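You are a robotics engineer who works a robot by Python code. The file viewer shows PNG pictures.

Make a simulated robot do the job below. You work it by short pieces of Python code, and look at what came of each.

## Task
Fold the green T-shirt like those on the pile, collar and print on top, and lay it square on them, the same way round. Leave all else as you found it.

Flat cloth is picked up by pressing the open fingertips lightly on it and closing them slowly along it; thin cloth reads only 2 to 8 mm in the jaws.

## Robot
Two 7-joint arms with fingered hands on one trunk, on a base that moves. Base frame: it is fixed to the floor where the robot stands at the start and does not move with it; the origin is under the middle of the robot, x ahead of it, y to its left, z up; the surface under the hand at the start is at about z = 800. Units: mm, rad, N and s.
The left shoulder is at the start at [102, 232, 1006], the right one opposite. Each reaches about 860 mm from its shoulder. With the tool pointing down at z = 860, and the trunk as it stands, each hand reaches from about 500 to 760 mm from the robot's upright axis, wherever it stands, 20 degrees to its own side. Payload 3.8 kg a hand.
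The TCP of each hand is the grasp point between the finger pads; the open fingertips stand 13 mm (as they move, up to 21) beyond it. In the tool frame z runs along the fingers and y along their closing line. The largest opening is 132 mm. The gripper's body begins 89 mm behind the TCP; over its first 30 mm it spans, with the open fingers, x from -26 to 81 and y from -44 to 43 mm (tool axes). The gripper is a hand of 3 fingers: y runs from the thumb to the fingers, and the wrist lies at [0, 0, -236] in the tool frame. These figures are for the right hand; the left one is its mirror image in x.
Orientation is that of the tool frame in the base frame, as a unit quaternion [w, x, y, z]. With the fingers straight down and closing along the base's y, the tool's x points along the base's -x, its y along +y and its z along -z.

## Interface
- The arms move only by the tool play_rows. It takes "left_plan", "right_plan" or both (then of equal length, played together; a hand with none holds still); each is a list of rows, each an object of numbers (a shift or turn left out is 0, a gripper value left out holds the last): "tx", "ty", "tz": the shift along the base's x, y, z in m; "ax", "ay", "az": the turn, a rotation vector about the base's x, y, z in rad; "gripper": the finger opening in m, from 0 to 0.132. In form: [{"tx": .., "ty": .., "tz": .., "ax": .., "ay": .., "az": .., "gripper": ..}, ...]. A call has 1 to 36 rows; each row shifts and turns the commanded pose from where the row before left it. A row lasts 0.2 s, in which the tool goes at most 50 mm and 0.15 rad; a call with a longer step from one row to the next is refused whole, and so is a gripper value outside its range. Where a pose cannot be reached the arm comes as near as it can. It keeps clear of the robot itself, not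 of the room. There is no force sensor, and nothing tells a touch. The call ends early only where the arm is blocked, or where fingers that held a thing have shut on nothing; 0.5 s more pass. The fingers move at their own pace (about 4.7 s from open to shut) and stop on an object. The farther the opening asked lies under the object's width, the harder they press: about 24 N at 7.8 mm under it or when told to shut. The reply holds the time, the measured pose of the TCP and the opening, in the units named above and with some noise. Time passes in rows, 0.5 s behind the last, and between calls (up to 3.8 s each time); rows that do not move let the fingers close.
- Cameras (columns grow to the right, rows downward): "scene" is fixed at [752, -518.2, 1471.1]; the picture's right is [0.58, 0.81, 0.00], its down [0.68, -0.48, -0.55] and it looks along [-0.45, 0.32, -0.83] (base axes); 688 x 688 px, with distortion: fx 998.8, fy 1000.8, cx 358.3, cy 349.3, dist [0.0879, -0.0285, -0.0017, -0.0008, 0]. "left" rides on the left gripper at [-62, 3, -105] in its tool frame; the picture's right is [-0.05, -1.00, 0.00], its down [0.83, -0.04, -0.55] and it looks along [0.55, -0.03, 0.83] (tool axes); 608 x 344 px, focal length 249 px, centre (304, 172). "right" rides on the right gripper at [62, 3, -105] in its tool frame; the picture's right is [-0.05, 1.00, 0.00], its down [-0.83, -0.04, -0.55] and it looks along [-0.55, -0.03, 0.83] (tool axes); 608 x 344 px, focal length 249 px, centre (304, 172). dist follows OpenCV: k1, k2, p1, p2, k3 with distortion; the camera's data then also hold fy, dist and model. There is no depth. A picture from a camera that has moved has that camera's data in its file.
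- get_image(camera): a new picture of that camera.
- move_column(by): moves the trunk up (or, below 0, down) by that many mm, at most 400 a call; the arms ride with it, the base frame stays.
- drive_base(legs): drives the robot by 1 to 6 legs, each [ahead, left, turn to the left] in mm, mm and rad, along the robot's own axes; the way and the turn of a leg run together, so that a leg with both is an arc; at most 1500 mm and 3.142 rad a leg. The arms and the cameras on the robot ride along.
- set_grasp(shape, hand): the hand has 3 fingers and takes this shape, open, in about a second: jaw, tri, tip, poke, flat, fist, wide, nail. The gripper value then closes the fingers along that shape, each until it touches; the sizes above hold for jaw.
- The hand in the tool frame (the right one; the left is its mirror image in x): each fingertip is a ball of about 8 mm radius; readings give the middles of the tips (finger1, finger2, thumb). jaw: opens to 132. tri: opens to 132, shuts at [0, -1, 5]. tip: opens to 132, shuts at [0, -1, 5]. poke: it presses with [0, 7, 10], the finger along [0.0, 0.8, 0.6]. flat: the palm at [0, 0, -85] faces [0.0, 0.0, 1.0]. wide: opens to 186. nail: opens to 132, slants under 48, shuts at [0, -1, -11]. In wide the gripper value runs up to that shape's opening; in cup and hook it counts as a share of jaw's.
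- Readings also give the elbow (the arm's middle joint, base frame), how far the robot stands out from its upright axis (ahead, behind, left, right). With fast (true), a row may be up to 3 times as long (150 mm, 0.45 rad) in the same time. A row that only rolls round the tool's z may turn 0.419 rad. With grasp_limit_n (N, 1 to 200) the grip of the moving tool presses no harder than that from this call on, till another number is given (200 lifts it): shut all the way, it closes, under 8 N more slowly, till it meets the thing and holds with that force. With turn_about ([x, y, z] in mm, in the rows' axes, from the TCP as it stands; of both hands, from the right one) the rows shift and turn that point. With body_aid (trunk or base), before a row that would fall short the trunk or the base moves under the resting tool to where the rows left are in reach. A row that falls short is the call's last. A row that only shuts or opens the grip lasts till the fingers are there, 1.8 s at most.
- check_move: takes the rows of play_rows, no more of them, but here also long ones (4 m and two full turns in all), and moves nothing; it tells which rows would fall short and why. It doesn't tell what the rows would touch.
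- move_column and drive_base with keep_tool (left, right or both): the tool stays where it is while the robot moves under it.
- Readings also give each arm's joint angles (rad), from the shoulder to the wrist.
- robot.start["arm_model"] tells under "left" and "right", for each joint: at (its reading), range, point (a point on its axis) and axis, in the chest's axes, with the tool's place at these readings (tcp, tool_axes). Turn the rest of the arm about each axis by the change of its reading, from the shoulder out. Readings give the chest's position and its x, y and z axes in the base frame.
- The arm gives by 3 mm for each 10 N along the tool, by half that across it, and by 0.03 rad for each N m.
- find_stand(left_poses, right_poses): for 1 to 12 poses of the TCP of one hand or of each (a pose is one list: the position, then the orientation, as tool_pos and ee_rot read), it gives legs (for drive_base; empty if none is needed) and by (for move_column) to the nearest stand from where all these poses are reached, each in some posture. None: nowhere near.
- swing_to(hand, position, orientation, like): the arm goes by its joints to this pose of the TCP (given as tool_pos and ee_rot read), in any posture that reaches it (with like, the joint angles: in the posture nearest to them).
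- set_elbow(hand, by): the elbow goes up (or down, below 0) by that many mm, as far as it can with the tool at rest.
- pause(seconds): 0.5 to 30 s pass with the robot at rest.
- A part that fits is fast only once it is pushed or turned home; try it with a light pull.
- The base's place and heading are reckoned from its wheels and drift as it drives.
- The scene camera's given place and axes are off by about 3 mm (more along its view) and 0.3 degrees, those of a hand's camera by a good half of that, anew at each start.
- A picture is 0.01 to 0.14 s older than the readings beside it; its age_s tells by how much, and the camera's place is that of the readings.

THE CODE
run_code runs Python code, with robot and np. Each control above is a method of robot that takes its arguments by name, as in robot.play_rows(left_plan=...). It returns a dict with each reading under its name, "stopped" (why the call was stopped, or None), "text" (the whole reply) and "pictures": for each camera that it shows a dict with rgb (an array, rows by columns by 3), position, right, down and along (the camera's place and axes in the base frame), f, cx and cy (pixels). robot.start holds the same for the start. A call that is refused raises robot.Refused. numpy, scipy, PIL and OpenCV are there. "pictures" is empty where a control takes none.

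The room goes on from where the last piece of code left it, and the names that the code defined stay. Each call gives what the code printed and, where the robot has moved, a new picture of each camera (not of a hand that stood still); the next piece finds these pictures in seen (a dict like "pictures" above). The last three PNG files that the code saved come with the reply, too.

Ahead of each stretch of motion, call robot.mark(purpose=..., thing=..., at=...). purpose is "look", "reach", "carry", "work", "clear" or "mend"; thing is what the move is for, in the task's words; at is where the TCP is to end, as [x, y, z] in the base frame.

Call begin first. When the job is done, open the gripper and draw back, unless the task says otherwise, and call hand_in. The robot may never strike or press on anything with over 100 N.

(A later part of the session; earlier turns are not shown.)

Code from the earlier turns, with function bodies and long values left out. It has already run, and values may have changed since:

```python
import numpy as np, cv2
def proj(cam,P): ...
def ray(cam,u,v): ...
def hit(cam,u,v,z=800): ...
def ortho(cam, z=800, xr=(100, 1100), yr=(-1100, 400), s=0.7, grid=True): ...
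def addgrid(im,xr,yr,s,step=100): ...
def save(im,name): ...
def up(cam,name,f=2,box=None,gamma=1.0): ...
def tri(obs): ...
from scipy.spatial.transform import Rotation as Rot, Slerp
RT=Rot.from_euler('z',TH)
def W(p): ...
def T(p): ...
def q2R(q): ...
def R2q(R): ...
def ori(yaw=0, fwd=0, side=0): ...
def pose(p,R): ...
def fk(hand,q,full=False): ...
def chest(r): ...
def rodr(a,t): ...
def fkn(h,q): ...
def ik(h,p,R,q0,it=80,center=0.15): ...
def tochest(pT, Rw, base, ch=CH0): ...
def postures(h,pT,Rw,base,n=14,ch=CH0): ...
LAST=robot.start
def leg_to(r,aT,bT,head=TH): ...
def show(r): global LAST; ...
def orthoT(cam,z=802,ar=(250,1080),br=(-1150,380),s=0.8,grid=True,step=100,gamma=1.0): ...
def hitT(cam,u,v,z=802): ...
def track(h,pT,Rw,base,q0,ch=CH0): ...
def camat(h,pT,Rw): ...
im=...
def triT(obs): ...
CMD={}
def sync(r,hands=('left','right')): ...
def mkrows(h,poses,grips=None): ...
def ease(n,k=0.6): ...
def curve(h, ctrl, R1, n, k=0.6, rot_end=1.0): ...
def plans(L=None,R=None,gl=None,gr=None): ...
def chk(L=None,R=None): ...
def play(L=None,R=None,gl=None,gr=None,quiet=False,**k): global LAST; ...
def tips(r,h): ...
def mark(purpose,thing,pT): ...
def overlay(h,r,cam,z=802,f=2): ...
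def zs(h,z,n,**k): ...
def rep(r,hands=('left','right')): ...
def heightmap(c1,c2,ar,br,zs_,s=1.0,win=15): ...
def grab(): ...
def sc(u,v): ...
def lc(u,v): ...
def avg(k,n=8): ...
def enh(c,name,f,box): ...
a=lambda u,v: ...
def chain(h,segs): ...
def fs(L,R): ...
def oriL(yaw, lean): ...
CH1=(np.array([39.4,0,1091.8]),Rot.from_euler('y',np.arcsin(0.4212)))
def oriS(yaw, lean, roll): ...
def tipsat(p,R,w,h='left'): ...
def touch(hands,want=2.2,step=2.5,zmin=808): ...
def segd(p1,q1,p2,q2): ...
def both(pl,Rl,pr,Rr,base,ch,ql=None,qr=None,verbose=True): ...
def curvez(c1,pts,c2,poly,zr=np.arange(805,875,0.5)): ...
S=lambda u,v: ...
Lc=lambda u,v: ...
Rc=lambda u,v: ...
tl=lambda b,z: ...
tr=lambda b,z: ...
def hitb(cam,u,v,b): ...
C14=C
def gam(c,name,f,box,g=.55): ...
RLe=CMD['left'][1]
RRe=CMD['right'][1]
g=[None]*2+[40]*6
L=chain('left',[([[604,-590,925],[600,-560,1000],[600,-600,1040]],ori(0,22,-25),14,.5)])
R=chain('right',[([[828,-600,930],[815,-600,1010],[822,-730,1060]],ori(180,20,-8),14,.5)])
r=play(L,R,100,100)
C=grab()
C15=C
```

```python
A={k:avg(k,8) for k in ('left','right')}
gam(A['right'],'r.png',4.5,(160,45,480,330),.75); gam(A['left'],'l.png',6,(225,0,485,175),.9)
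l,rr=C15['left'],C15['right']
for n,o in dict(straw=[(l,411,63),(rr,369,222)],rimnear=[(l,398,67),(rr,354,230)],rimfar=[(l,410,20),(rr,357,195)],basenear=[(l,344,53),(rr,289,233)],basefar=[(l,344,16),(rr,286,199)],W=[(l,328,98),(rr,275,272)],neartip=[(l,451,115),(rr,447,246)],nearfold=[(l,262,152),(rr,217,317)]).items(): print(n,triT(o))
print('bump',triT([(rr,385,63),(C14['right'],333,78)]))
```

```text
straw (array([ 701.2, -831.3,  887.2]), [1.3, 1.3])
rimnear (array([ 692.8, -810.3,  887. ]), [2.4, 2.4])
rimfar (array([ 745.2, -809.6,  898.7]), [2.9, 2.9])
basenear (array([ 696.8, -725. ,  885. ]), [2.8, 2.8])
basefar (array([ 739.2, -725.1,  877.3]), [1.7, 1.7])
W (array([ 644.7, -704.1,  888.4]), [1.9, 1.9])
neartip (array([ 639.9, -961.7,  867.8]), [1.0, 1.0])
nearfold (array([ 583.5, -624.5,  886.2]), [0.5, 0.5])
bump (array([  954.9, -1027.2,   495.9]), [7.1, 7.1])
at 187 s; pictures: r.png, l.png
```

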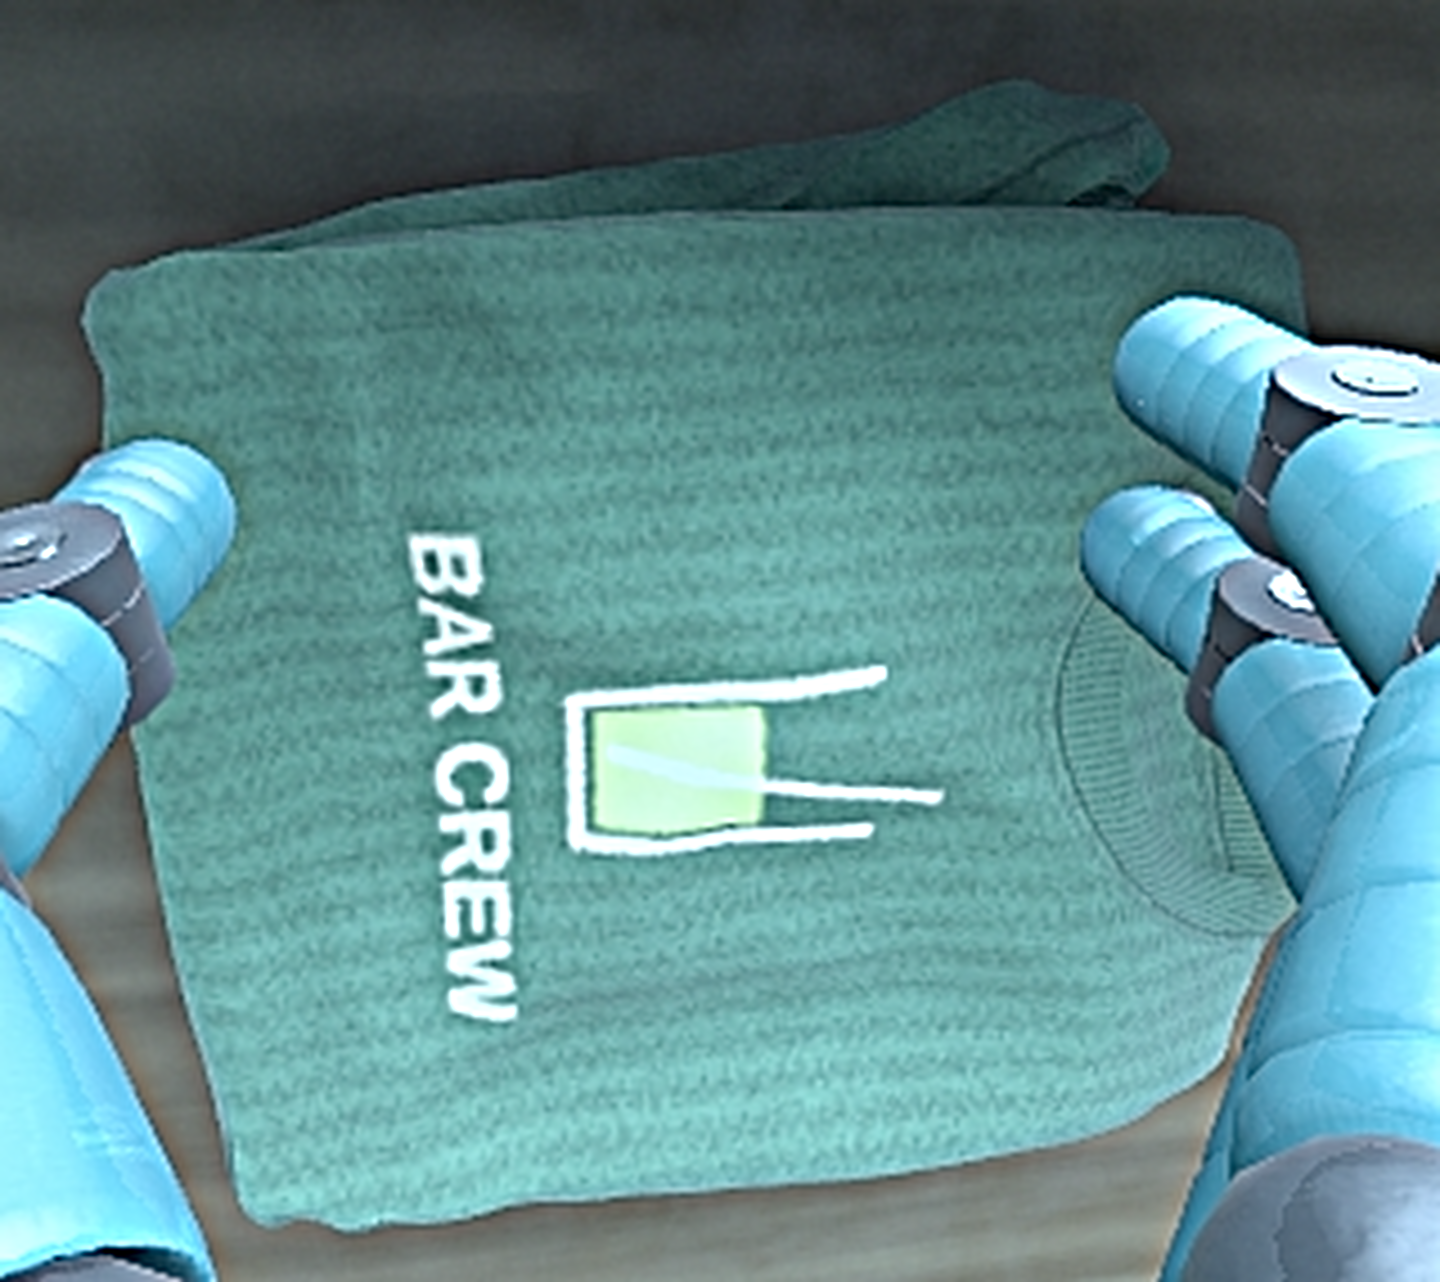

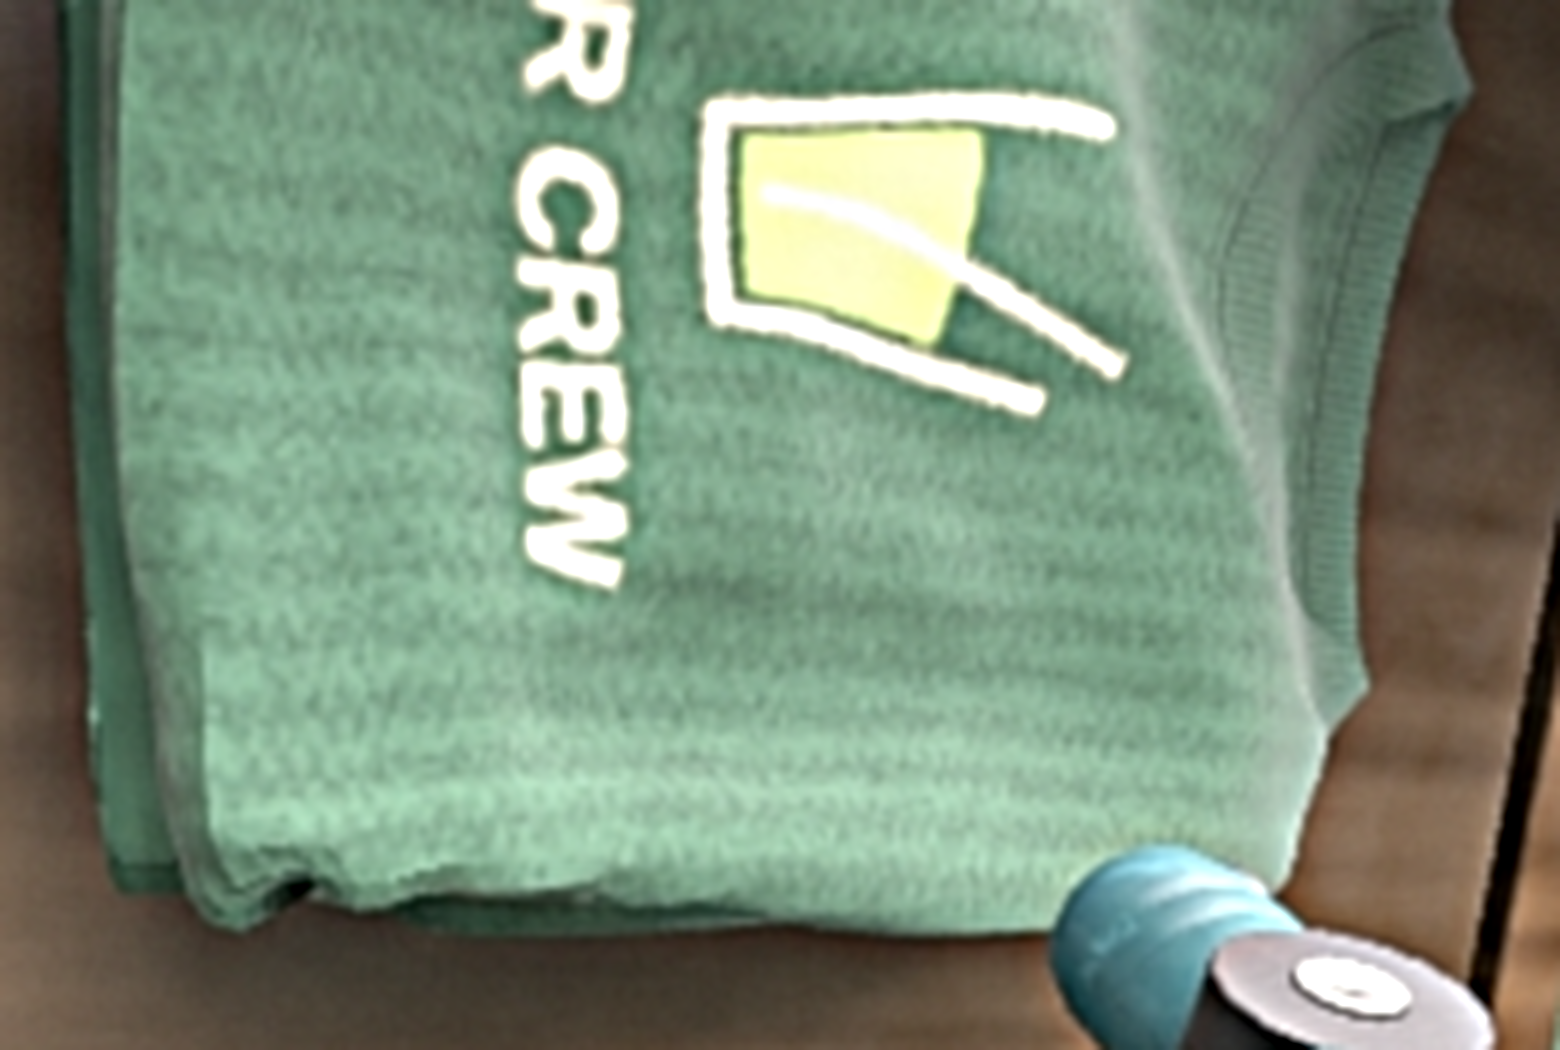

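```python
RRt=ori(188,8,0); RLt=ori(8,0,-3)
tR=tipsat(np.zeros(3),RRt,64); tL=tipsat(np.zeros(3),RLt,64); print(tR,tL)
pR=np.array([920,-828,857])-(tR[1]+tR[2])/2; pL=np.array([566,-858,876])-(tL[1]+tL[2])/2; print(pR,pL)
both(pL,RLt,pR,RRt,(202,-641),CH1,LAST['left_joint angles'],LAST['right_joint angles'])
mark('work','folded green T-shirt, corner squared on the pile',pR-[44,0,0])
L=chain('left',[([[560,-780,1010],pL+[-8,0,90],pL],RLt,15,.6)])
R=chain('right',[([[880,-800,1000],pR+[6,0,90],pR],RRt,15,.6)])
chk(L,R)
```

```text
[[ 18.07 -38.63  -2.51]
 [ -5.46 -41.97  -5.82]
 [ -5.    40.3   -5.15]] [[-17.55  38.32  -7.02]
 [  6.22  41.65  -7.19]
 [  5.66 -40.48  -2.28]]
[ 925.23 -827.16  862.48] [ 560.06 -858.59  880.74]
   left [ 2.27  0.12 -1.46  1.38 -1.36  1.36  0.28] err 0.0 0.0 margin 0.52 elbow [ 573. -550. 1158.]
   right [ 1.97  0.66 -1.44  0.65 -1.49  1.39 -1.29] err 0.0 0.0 margin 0.62 elbow [ 608. -920. 1109.]
   arm-arm 66
left_plan 15 max step 30.0 0.048
right_plan 15 max step 23.0 0.024
left hand would fall short: row 13, 14 (row 13: the arm would meet the other arm; short by 18.0 mm and 0.035 rad; another posture of the arm reaches the last pose; with body_aid the robot looks for a place from which the rows are in reach)
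right hand would fall short: row 13 (row 13: the arm would meet the other arm; short by 7.0 mm and 0.0 rad; another posture of the arm reaches the last pose; with body_aid the robot looks for a place from which the rows are in reach)
left fingertips at the last pose, as now bent (base frame): [[306.0, -929.0, 871.0], [282.0, -924.0, 871.0], [276.0, -1042.0, 878.0]]
right fingertips at the last pose, as now bent (base frame): [[647.0, -1121.0, 858.0], [623.0, -1118.0, 855.0], [653.0, -1004.0, 856.0]]
at 187 s; pictures: scene
```

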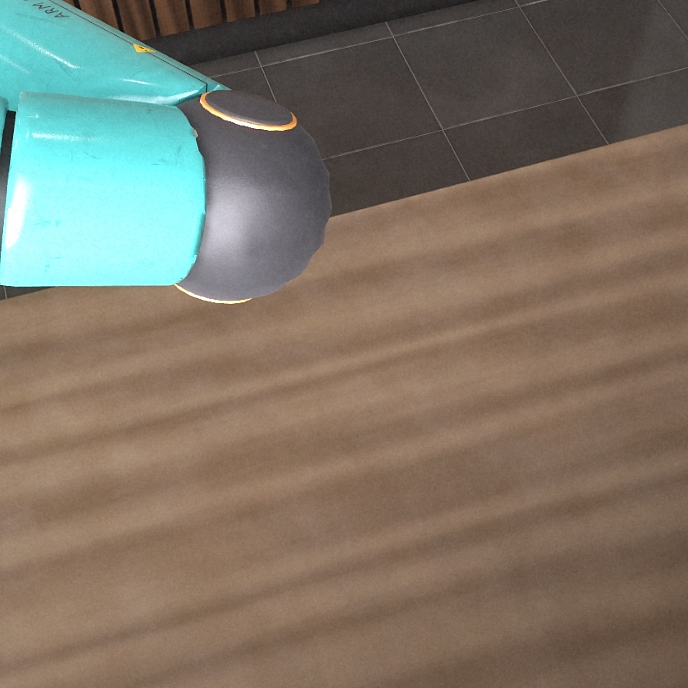

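```python
import inspect
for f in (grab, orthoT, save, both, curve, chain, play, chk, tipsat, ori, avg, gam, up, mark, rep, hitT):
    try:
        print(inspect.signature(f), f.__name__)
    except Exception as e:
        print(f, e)
print(CMD)
g=grab()
print(type(g), g.keys() if hasattr(g,'keys') else None)
```

```text
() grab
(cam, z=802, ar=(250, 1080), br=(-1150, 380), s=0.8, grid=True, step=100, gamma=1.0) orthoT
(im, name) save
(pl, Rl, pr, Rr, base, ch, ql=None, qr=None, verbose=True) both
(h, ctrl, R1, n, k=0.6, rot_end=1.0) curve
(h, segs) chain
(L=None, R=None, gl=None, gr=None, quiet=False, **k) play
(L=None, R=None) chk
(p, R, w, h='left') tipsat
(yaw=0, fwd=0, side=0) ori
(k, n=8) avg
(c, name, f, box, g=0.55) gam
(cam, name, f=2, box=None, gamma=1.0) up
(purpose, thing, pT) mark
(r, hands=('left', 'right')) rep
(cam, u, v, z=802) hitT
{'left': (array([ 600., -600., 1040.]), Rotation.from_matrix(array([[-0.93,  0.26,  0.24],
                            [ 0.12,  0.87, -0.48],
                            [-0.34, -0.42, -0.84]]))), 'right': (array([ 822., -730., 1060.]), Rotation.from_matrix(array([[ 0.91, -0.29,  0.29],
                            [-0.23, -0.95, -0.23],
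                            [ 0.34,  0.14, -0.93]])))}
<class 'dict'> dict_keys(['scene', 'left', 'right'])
at 187 s; pictures: none, as the robot has not moved
```

```python
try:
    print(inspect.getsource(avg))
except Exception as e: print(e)
cr=avg('right',8); cl=avg('left',8)
print(type(cr))
up(cr,'r_now',2,gamma=0.7)
up(cl,'l_now',2,gamma=0.7)
im=orthoT(cr,865,(500,1000),(-1080,-540),1.6,step=50,gamma=0.7)
save(im,'o_now')
```

```text
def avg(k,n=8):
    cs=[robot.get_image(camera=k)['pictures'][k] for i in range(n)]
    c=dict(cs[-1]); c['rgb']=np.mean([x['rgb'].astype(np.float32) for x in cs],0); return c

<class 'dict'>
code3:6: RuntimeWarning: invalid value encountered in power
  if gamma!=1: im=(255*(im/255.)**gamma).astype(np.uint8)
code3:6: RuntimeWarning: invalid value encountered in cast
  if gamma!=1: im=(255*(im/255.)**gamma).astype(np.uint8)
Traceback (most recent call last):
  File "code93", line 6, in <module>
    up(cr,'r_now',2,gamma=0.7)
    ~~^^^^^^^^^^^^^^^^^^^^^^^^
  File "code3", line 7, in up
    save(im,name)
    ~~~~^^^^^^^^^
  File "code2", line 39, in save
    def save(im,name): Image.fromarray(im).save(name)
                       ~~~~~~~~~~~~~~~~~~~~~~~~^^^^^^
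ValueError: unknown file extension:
at 187 s; pictures: none, as the robot has not moved
```

```python
def u8(c):
    d=dict(c); d['rgb']=np.clip(c['rgb'],0,255).astype(np.uint8); return d
up(u8(cr),'r_now.png',2,gamma=0.7)
up(u8(cl),'l_now.png',2,gamma=0.7)
im=orthoT(u8(cr),865,(500,1000),(-1080,-540),1.6,step=50,gamma=0.7)
save(im,'o_now.png')
```

```text
at 187 s; pictures: r_now.png, l_now.png, o_now.png
```

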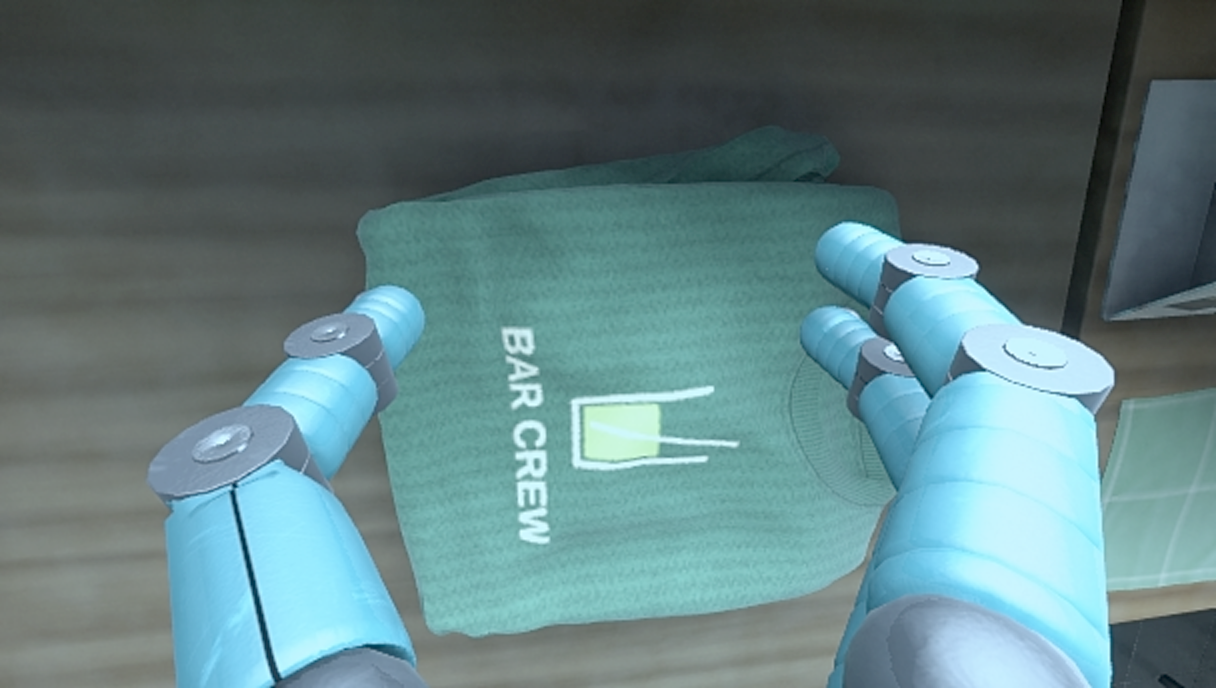

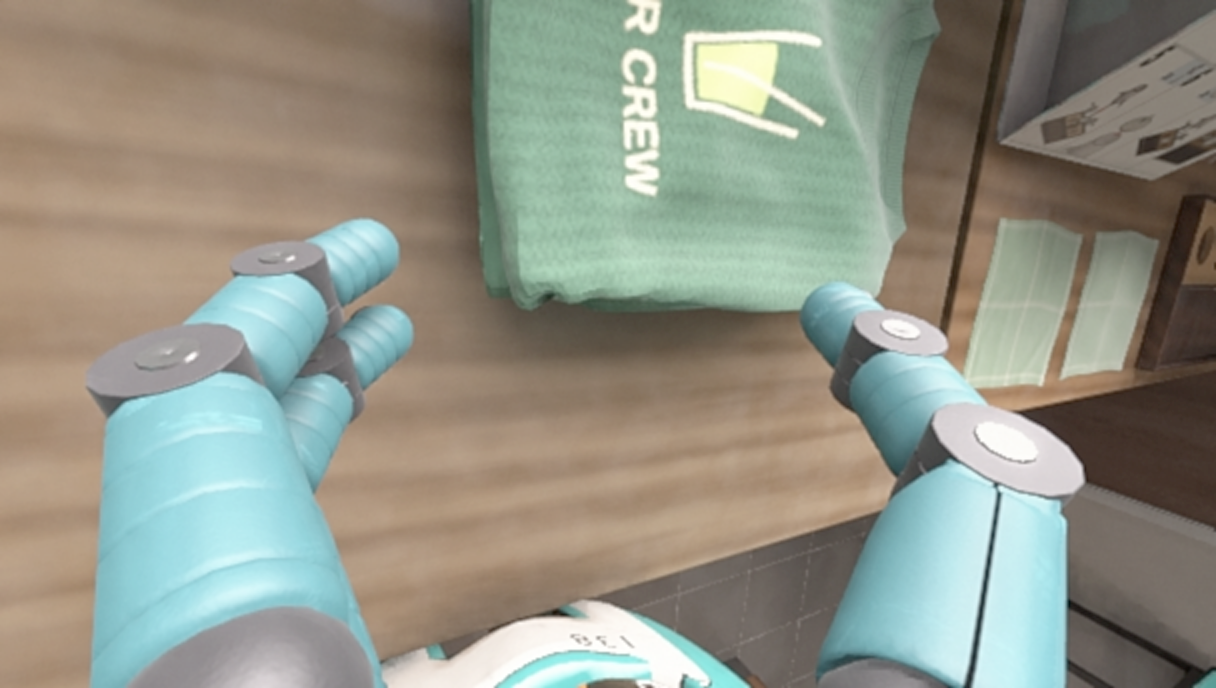

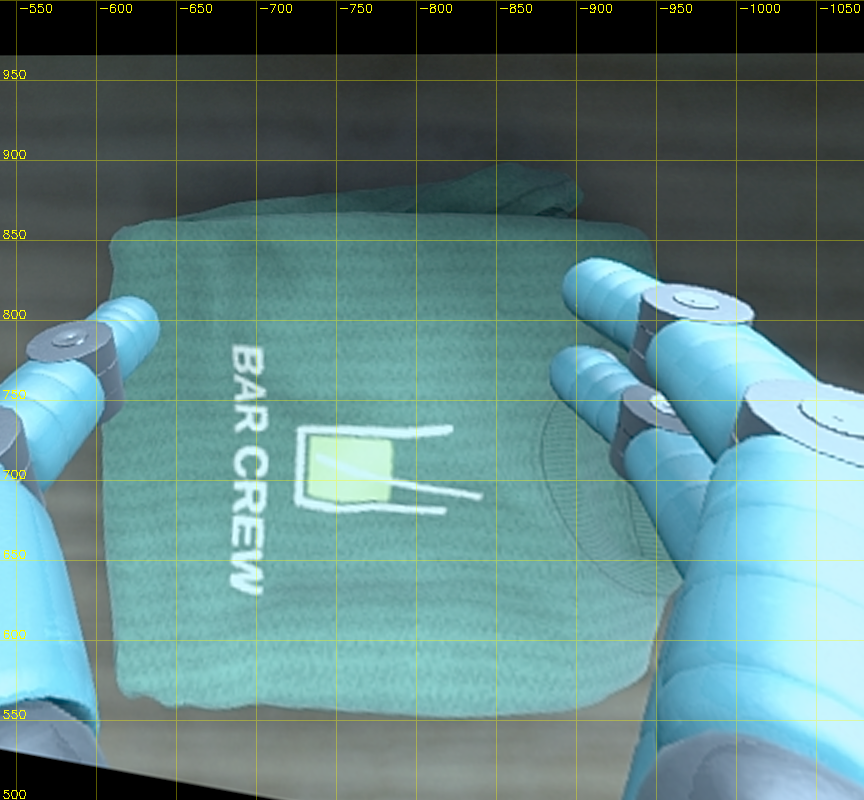

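```python
RRt=ori(188,10,0); pR=np.array([924,-829,862.])
print(tipsat(pR,RRt,64,'right').round(0))
Rp=curve('right',[(900,-800,1040),(928,-829,980),pR],RRt,12,rot_end=0.7)
print(np.array([p for p,_ in Rp]).round(0))
chk(R=Rp)
o=both(CMD['left'][0],CMD['left'][1],pR,RRt,(202,-641),CH1)
o=both(CMD['left'][0],CMD['left'][1],pR+[-44,0,0],RRt,(202,-641),CH1)
Rt_=RT.inv()*RRt
for loc in ([81,0,-89],[81,43,-89],[81,-44,-89],[85,0,-105],[85,0,-125]):
    print(loc,(pR+Rt_.apply(loc)).round(0))
```

```text
[[ 942. -868.  860.]
 [ 919. -871.  856.]
 [ 919. -789.  857.]]
[[ 831. -738. 1058.]
 [ 843. -749. 1053.]
 [ 858. -763. 1046.]
 [ 875. -779. 1034.]
 [ 892. -794. 1017.]
 [ 906. -808.  993.]
 [ 915. -818.  966.]
 [ 921. -824.  939.]
 [ 923. -827.  913.]
 [ 924. -828.  891.]
 [ 924. -829.  874.]
 [ 924. -829.  862.]]
right_plan 12 max step 30.2 0.039
every row is in reach
right fingertips at the last pose, as now bent (base frame): [[646.0, -1123.0, 858.0], [622.0, -1119.0, 855.0], [652.0, -1005.0, 855.0]]
   left [ 2.07  1.21 -0.99  2.4  -1.53  1.33  0.27] err 0.0 0.0 margin 0.11 elbow [ 531. -213. 1192.]
   right [ 1.96  0.72 -1.46  0.77 -1.5   1.34 -1.22] err 0.0 0.0 margin 0.66 elbow [ 605. -939. 1112.]
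   arm-arm 359
   left [ 2.07  1.21 -0.99  2.4  -1.53  1.33  0.27] err 0.0 0.0 margin 0.11 elbow [ 531. -213. 1192.]
   right [ 1.95  0.89 -1.48  1.15 -1.53  1.32 -1.02] err 0.0 0.0 margin 0.69 elbow [ 589. -991. 1125.]
   arm-arm 355
[81, 0, -89] [ 988. -818.  964.]
[81, 43, -89] [ 993. -860.  965.]
[81, -44, -89] [ 982. -774.  963.]
[85, 0, -105] [ 989. -817.  980.]
[85, 0, -125] [ 985. -817. 1000.]
at 187 s; pictures: scene
```

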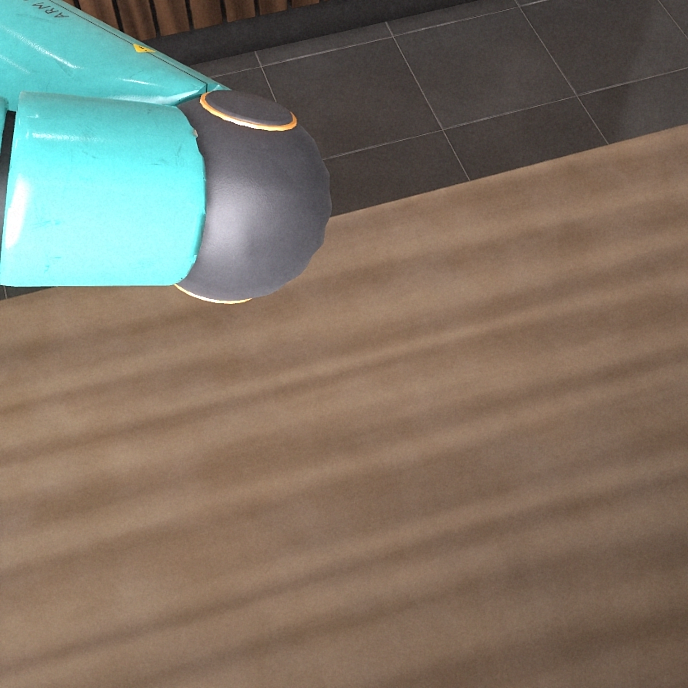

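```python
RRt=ori(188,13,0); pR=np.array([923,-829,862.])
Rt_=RT.inv()*RRt
print([(pR+Rt_.apply(loc)).round(0) for loc in ([81,43,-89],[85,0,-105])])
cl0=cl
mark('reach','corner of the green T-shirt that sticks out',pR)
Rp=curve('right',[(895,-800,1040),(923,-829,990),(923,-829,912)],RRt,10,rot_end=0.8)
r=play(R=Rp,gr=64)
cr=avg('right',6)
up(u8(cr),'r_now.png',2,gamma=0.6)
save(orthoT(u8(cr),860,(780,1000),(-960,-700),3,step=20,gamma=0.6),'o_now.png')
```

```text
[array([ 987., -860.,  968.]), array([ 981., -817.,  983.])]
t 189.4 stopped None
left [ 599.7 -599.  1038. ] z [ 0.38 -0.39 -0.84] y [ 0.    0.91 -0.43] w 103.0 q [ 1.83  1.06 -0.7   2.38 -1.6   1.56  0.25]
right [ 923.1 -829.3  910.5] z [ 0.22  0.   -0.97] y [ 0.14 -0.99  0.03] w 64.0 q [ 1.94  0.76 -1.21  0.85 -1.71  1.46 -1.19]
base [ 202.36 -641.36] 0.4 chest [ 236.68 -640.07 1091.3 ] [0.8682, -0.2611, -0.422] [-391.0, 90.0]
at 189 s; pictures: scene, right, r_now.png, o_now.png
```

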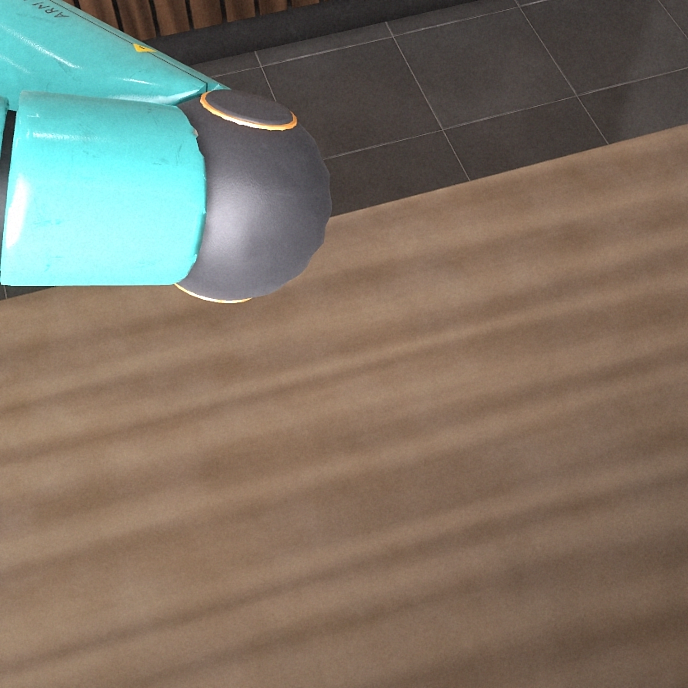

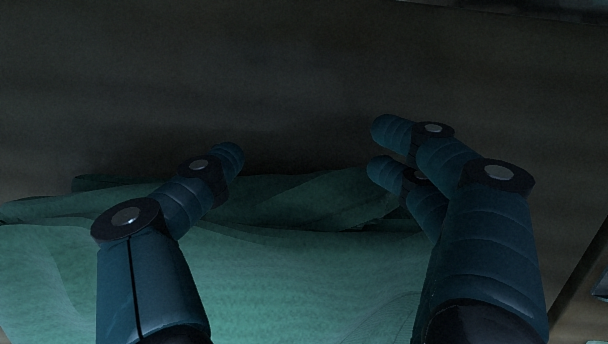

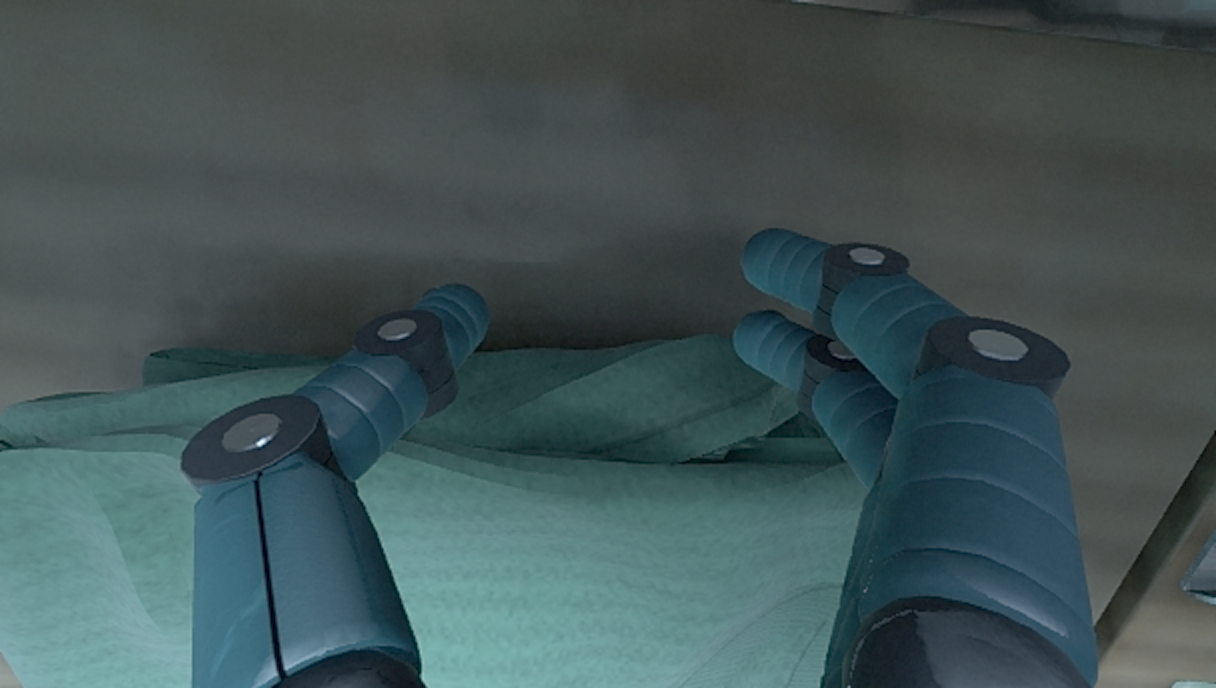

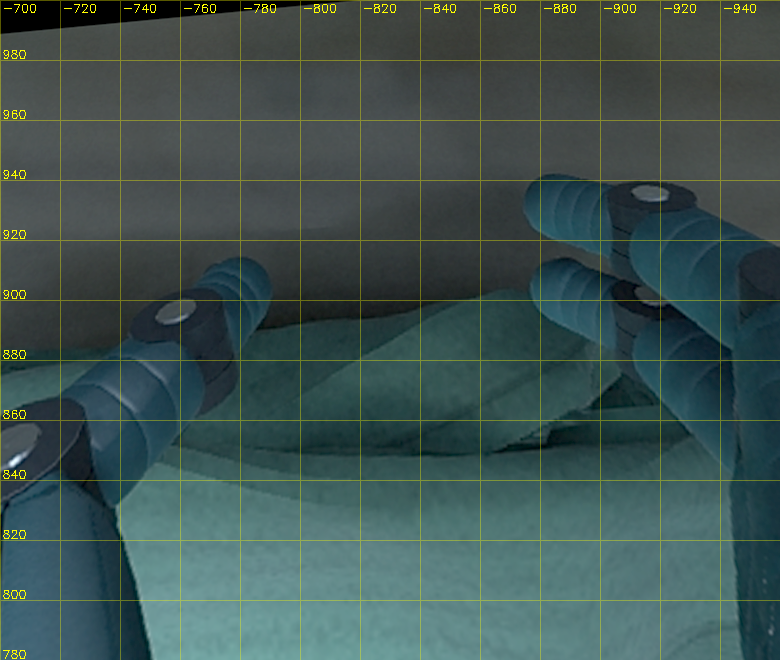

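```python
mark('work','corner of the green T-shirt that sticks out',(880,-829,860))
Rp=curve('right',[(923,-829,860),(923,-829,846),(897,-829,854)],RRt,8)
print(np.array([p for p,_ in Rp]).round(0))
r=play(R=Rp)
cr=avg('right',6); cl=avg('left',6)
up(u8(cr),'r_now.png',2,gamma=0.6)
save(orthoT(u8(cr),860,(760,980),(-960,-700),3,step=20,gamma=0.6),'o_now.png')
d=np.abs(cl['rgb']-cl0['rgb']).mean(2)
save(np.vstack([np.clip(cl['rgb'],0,255).astype(np.uint8),np.dstack([np.clip(d*5,0,255).astype(np.uint8)]*3)]),'l_diff.png')
```

```text
[[ 923. -829.  906.]
 [ 923. -829.  897.]
 [ 923. -829.  886.]
 [ 922. -829.  873.]
 [ 920. -829.  860.]
 [ 912. -829.  852.]
 [ 903. -829.  853.]
 [ 897. -829.  854.]]
t 191.3 stopped None
left [ 599.7 -599.  1037.9] z [ 0.37 -0.39 -0.84] y [ 0.    0.91 -0.43] w 103.0 q [ 1.83  1.06 -0.7   2.38 -1.6   1.56  0.25]
right [ 897.  -829.6  851.8] z [ 0.22  0.   -0.97] y [ 0.14 -0.99  0.03] w 64.0 q [ 1.82  0.84 -1.22  1.08 -1.74  1.38 -1.05]
base [ 202.36 -641.36] 0.4 chest [ 236.68 -640.07 1091.2 ] [0.8681, -0.2611, -0.4221] [-391.0, 90.0]
at 191 s; pictures: scene, right, r_now.png, o_now.png, l_diff.png
```

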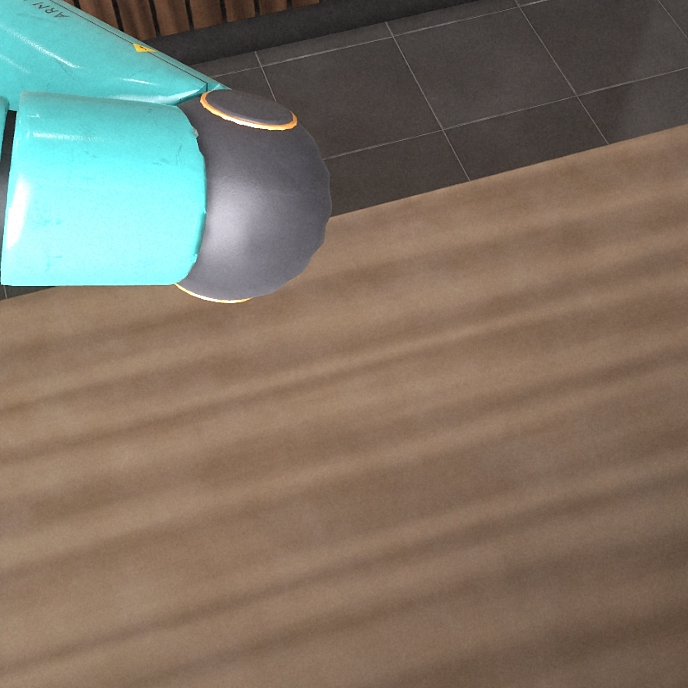

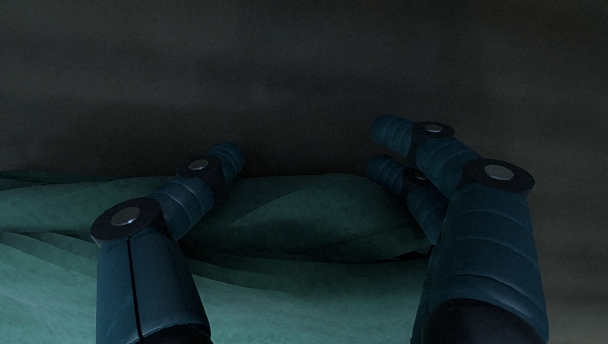

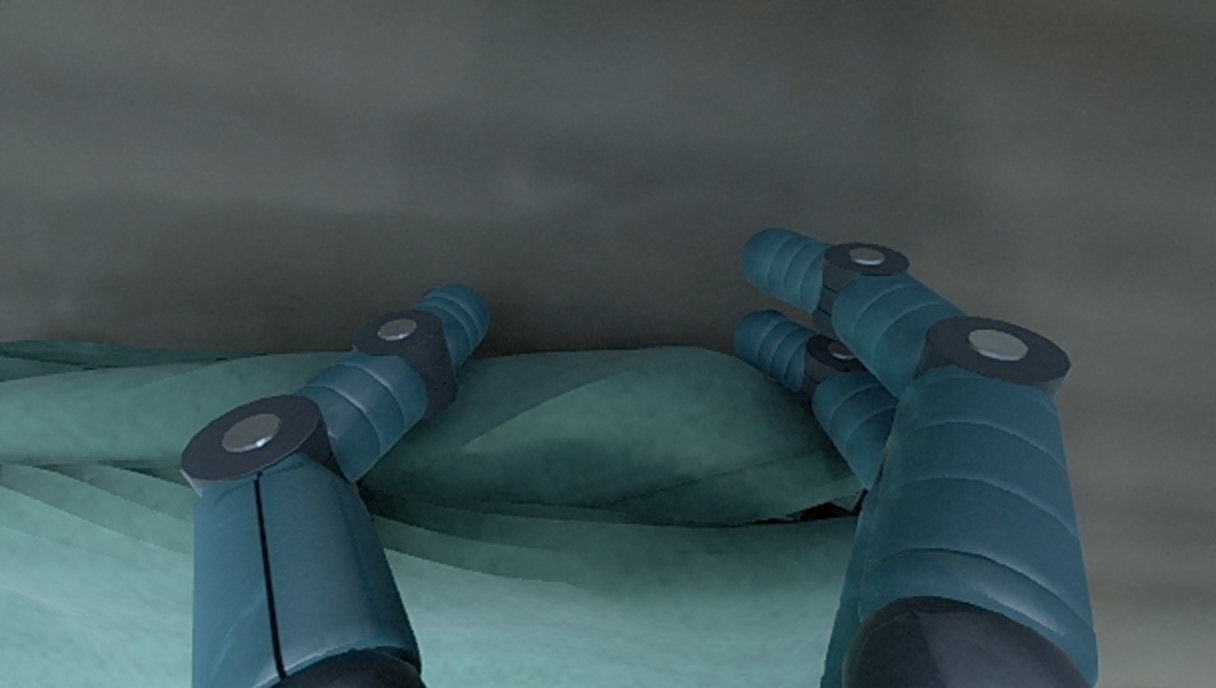

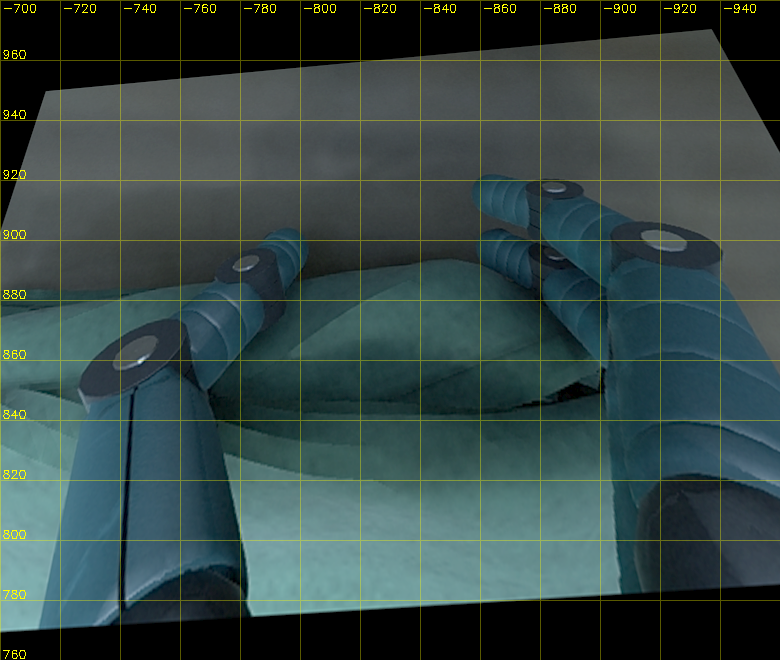

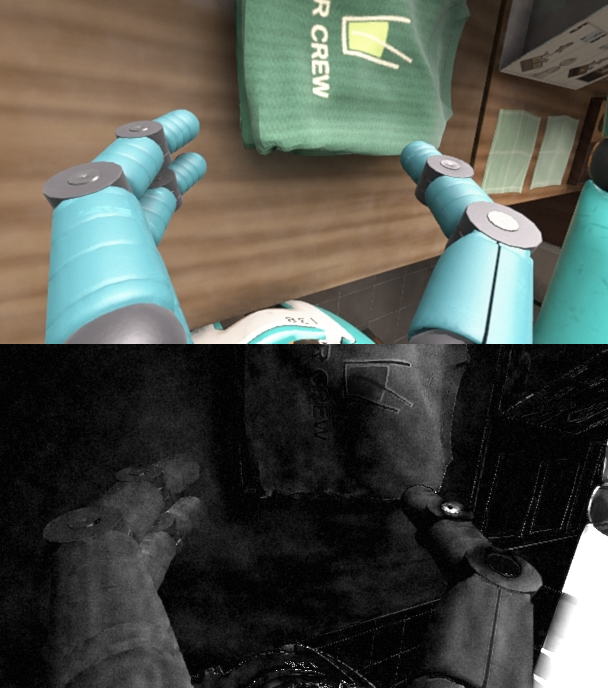

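```python
Rp=curve('right',[(886,-829,856),(876,-829,864)],RRt,5)
r=play(R=Rp)
cr=avg('right',6); cl=avg('left',6)
up(u8(cr),'r_now.png',2,gamma=0.6)
save(orthoT(u8(cr),865,(760,980),(-960,-700),3,step=20,gamma=0.6),'o_now.png')
d=np.abs(cl['rgb']-cl0['rgb']).mean(2)
save(np.vstack([np.clip(cl['rgb'],0,255).astype(np.uint8),np.dstack([np.clip(d*5,0,255).astype(np.uint8)]*3)]),'l_diff.png')
```

```text
t 192.6 stopped None
left [ 599.9 -599.1 1037.9] z [ 0.37 -0.39 -0.84] y [ 0.    0.91 -0.43] w 103.0 q [ 1.83  1.06 -0.7   2.38 -1.6   1.56  0.25]
right [ 876.6 -829.5  862. ] z [ 0.22  0.   -0.97] y [ 0.14 -0.99  0.03] w 64.0 q [ 1.81  0.9  -1.22  1.22 -1.74  1.41 -0.98]
base [ 202.36 -641.36] 0.4 chest [ 236.8  -640.14 1091.2 ] [0.8681, -0.2611, -0.4222] [-391.0, 90.0]
at 193 s; pictures: scene, right, r_now.png, o_now.png, l_diff.png
```

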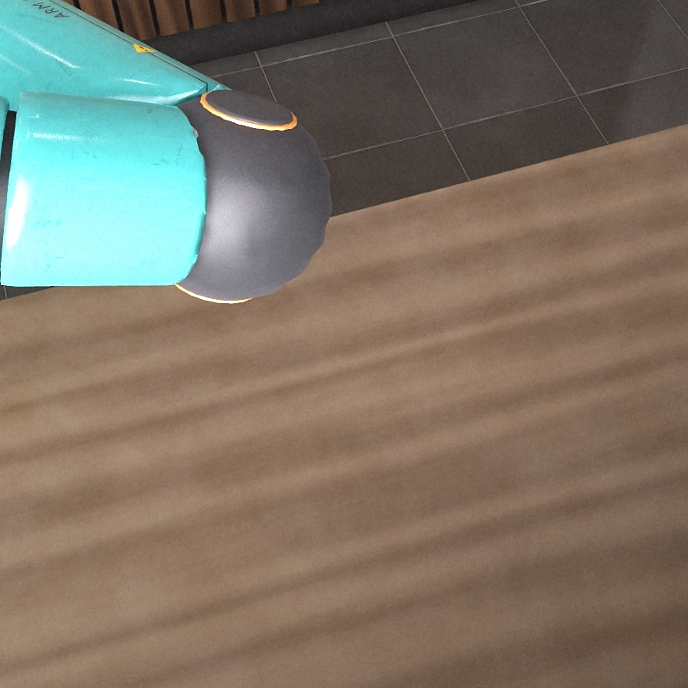

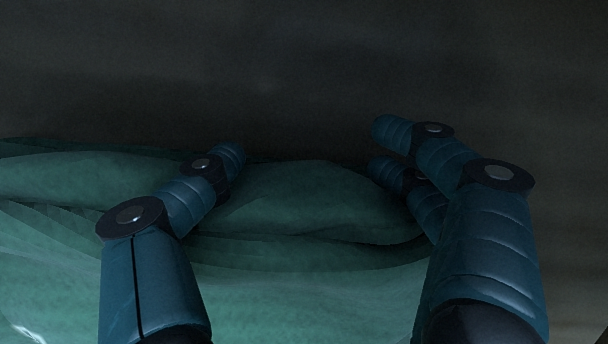

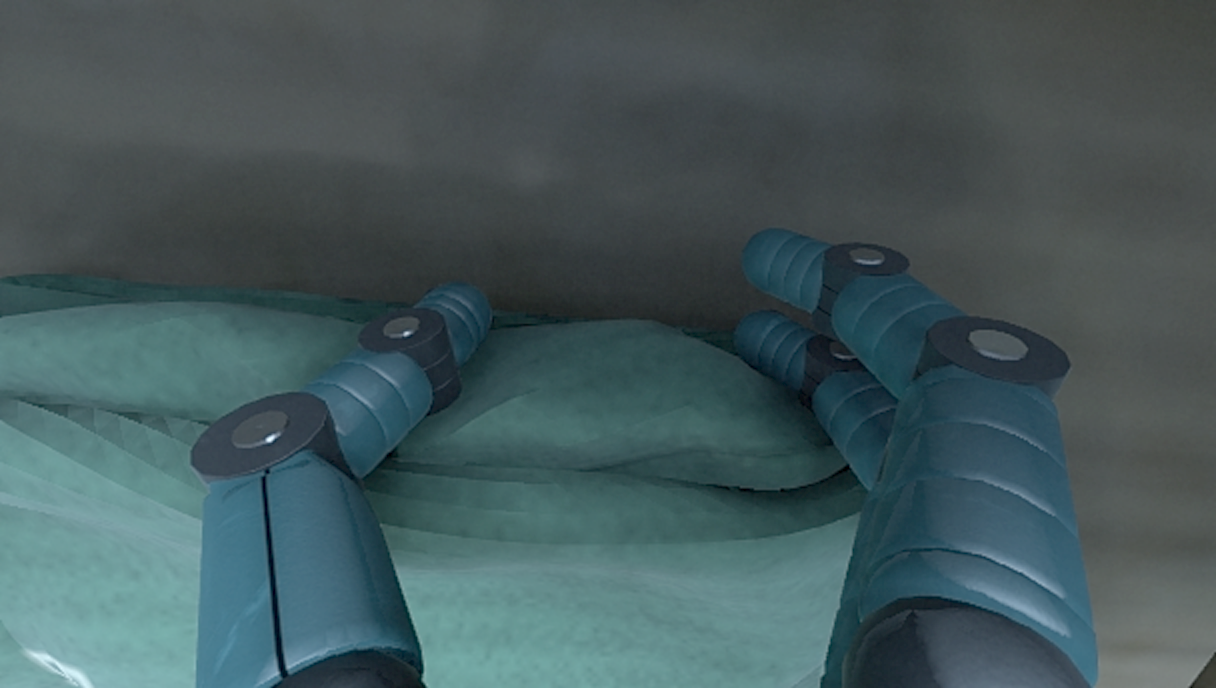

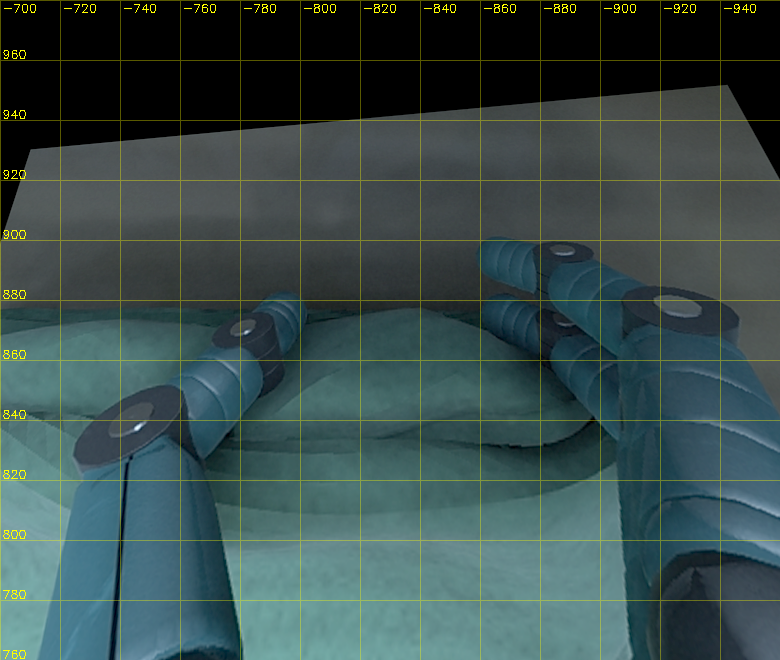

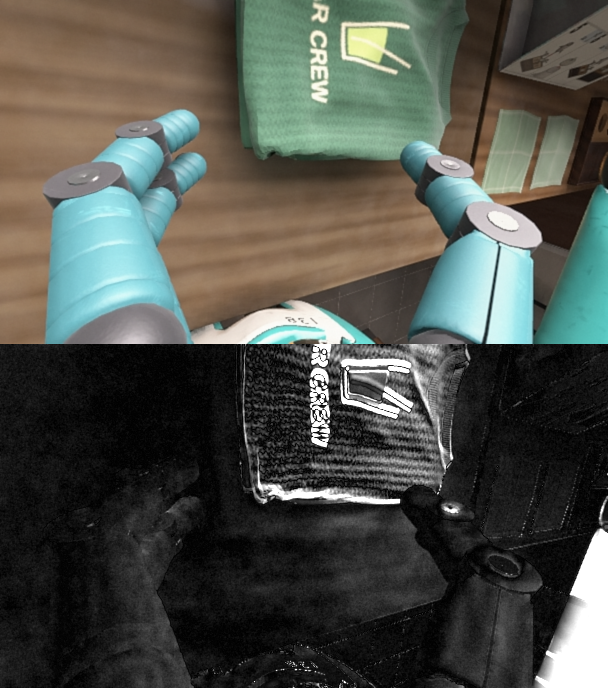

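```python
pF=np.array([815,-745,1065.]); RF=ori(180,20,-6)
mark('clear','green T-shirt',pF)
Rp=chain('right',[([(895,-829,864),(903,-829,880),(900,-827,925)],RRt,5,0.6),([(895,-822,1000),pF],RF,8,0.6)])
# one flowing path: out from the edge, up, and back
Rp=curve('right',[(915,-829,862),(915,-829,900),(900,-825,1010),pF],RF,13)
print(np.array([p for p,_ in Rp]).round(0))
Rp=[(p,RRt if i<3 else Rot.from_rotvec((RF*RRt.inv()).as_rotvec()*((i-2)/10))*RRt) for i,(p,_) in enumerate(Rp)]
chk(R=Rp)
r=play(R=Rp,gr=[64]*4+[110]*9)
cr=avg('right',8); cl=avg('left',6)
up(u8(cr),'r_now.png',2,gamma=0.7)
up(u8(cl),'l_now.png',2,gamma=0.7)
save(orthoT(u8(cr),870,(500,1000),(-1080,-540),1.6,step=50,gamma=0.7),'o_now.png')
```

```text
[[ 887. -829.  865.]
 [ 899. -829.  873.]
 [ 905. -828.  891.]
 [ 904. -825.  914.]
 [ 900. -820.  938.]
 [ 892. -814.  963.]
 [ 882. -805.  987.]
 [ 869. -794. 1009.]
 [ 856. -783. 1027.]
 [ 843. -771. 1042.]
 [ 832. -760. 1053.]
 [ 822. -751. 1060.]
 [ 815. -745. 1065.]]
right_plan 13 max step 27.6 0.019
every row is in reach
right fingertips at the last pose, as now bent (base frame): [[563.0, -993.0, 1066.0], [541.0, -988.0, 1058.0], [575.0, -913.0, 1054.0]]
t 195.7 stopped None
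left [ 599.7 -599.2 1037.9] z [ 0.37 -0.39 -0.84] y [ 0.    0.91 -0.43] w 103.0 q [ 1.83  1.06 -0.7   2.38 -1.6   1.56  0.25]
right [ 815.5 -746.  1063.2] z [ 0.34 -0.09 -0.93] y [ 0.01 -0.99  0.1 ] w 110.4 q [ 2.17  0.87 -1.16  1.43 -1.7   1.76 -0.58]
base [ 202.36 -641.36] 0.4 chest [ 236.61 -640.19 1091.2 ] [0.8682, -0.2611, -0.422] [-391.0, 90.0]
at 196 s; pictures: scene, right, r_now.png, l_now.png, o_now.png
```

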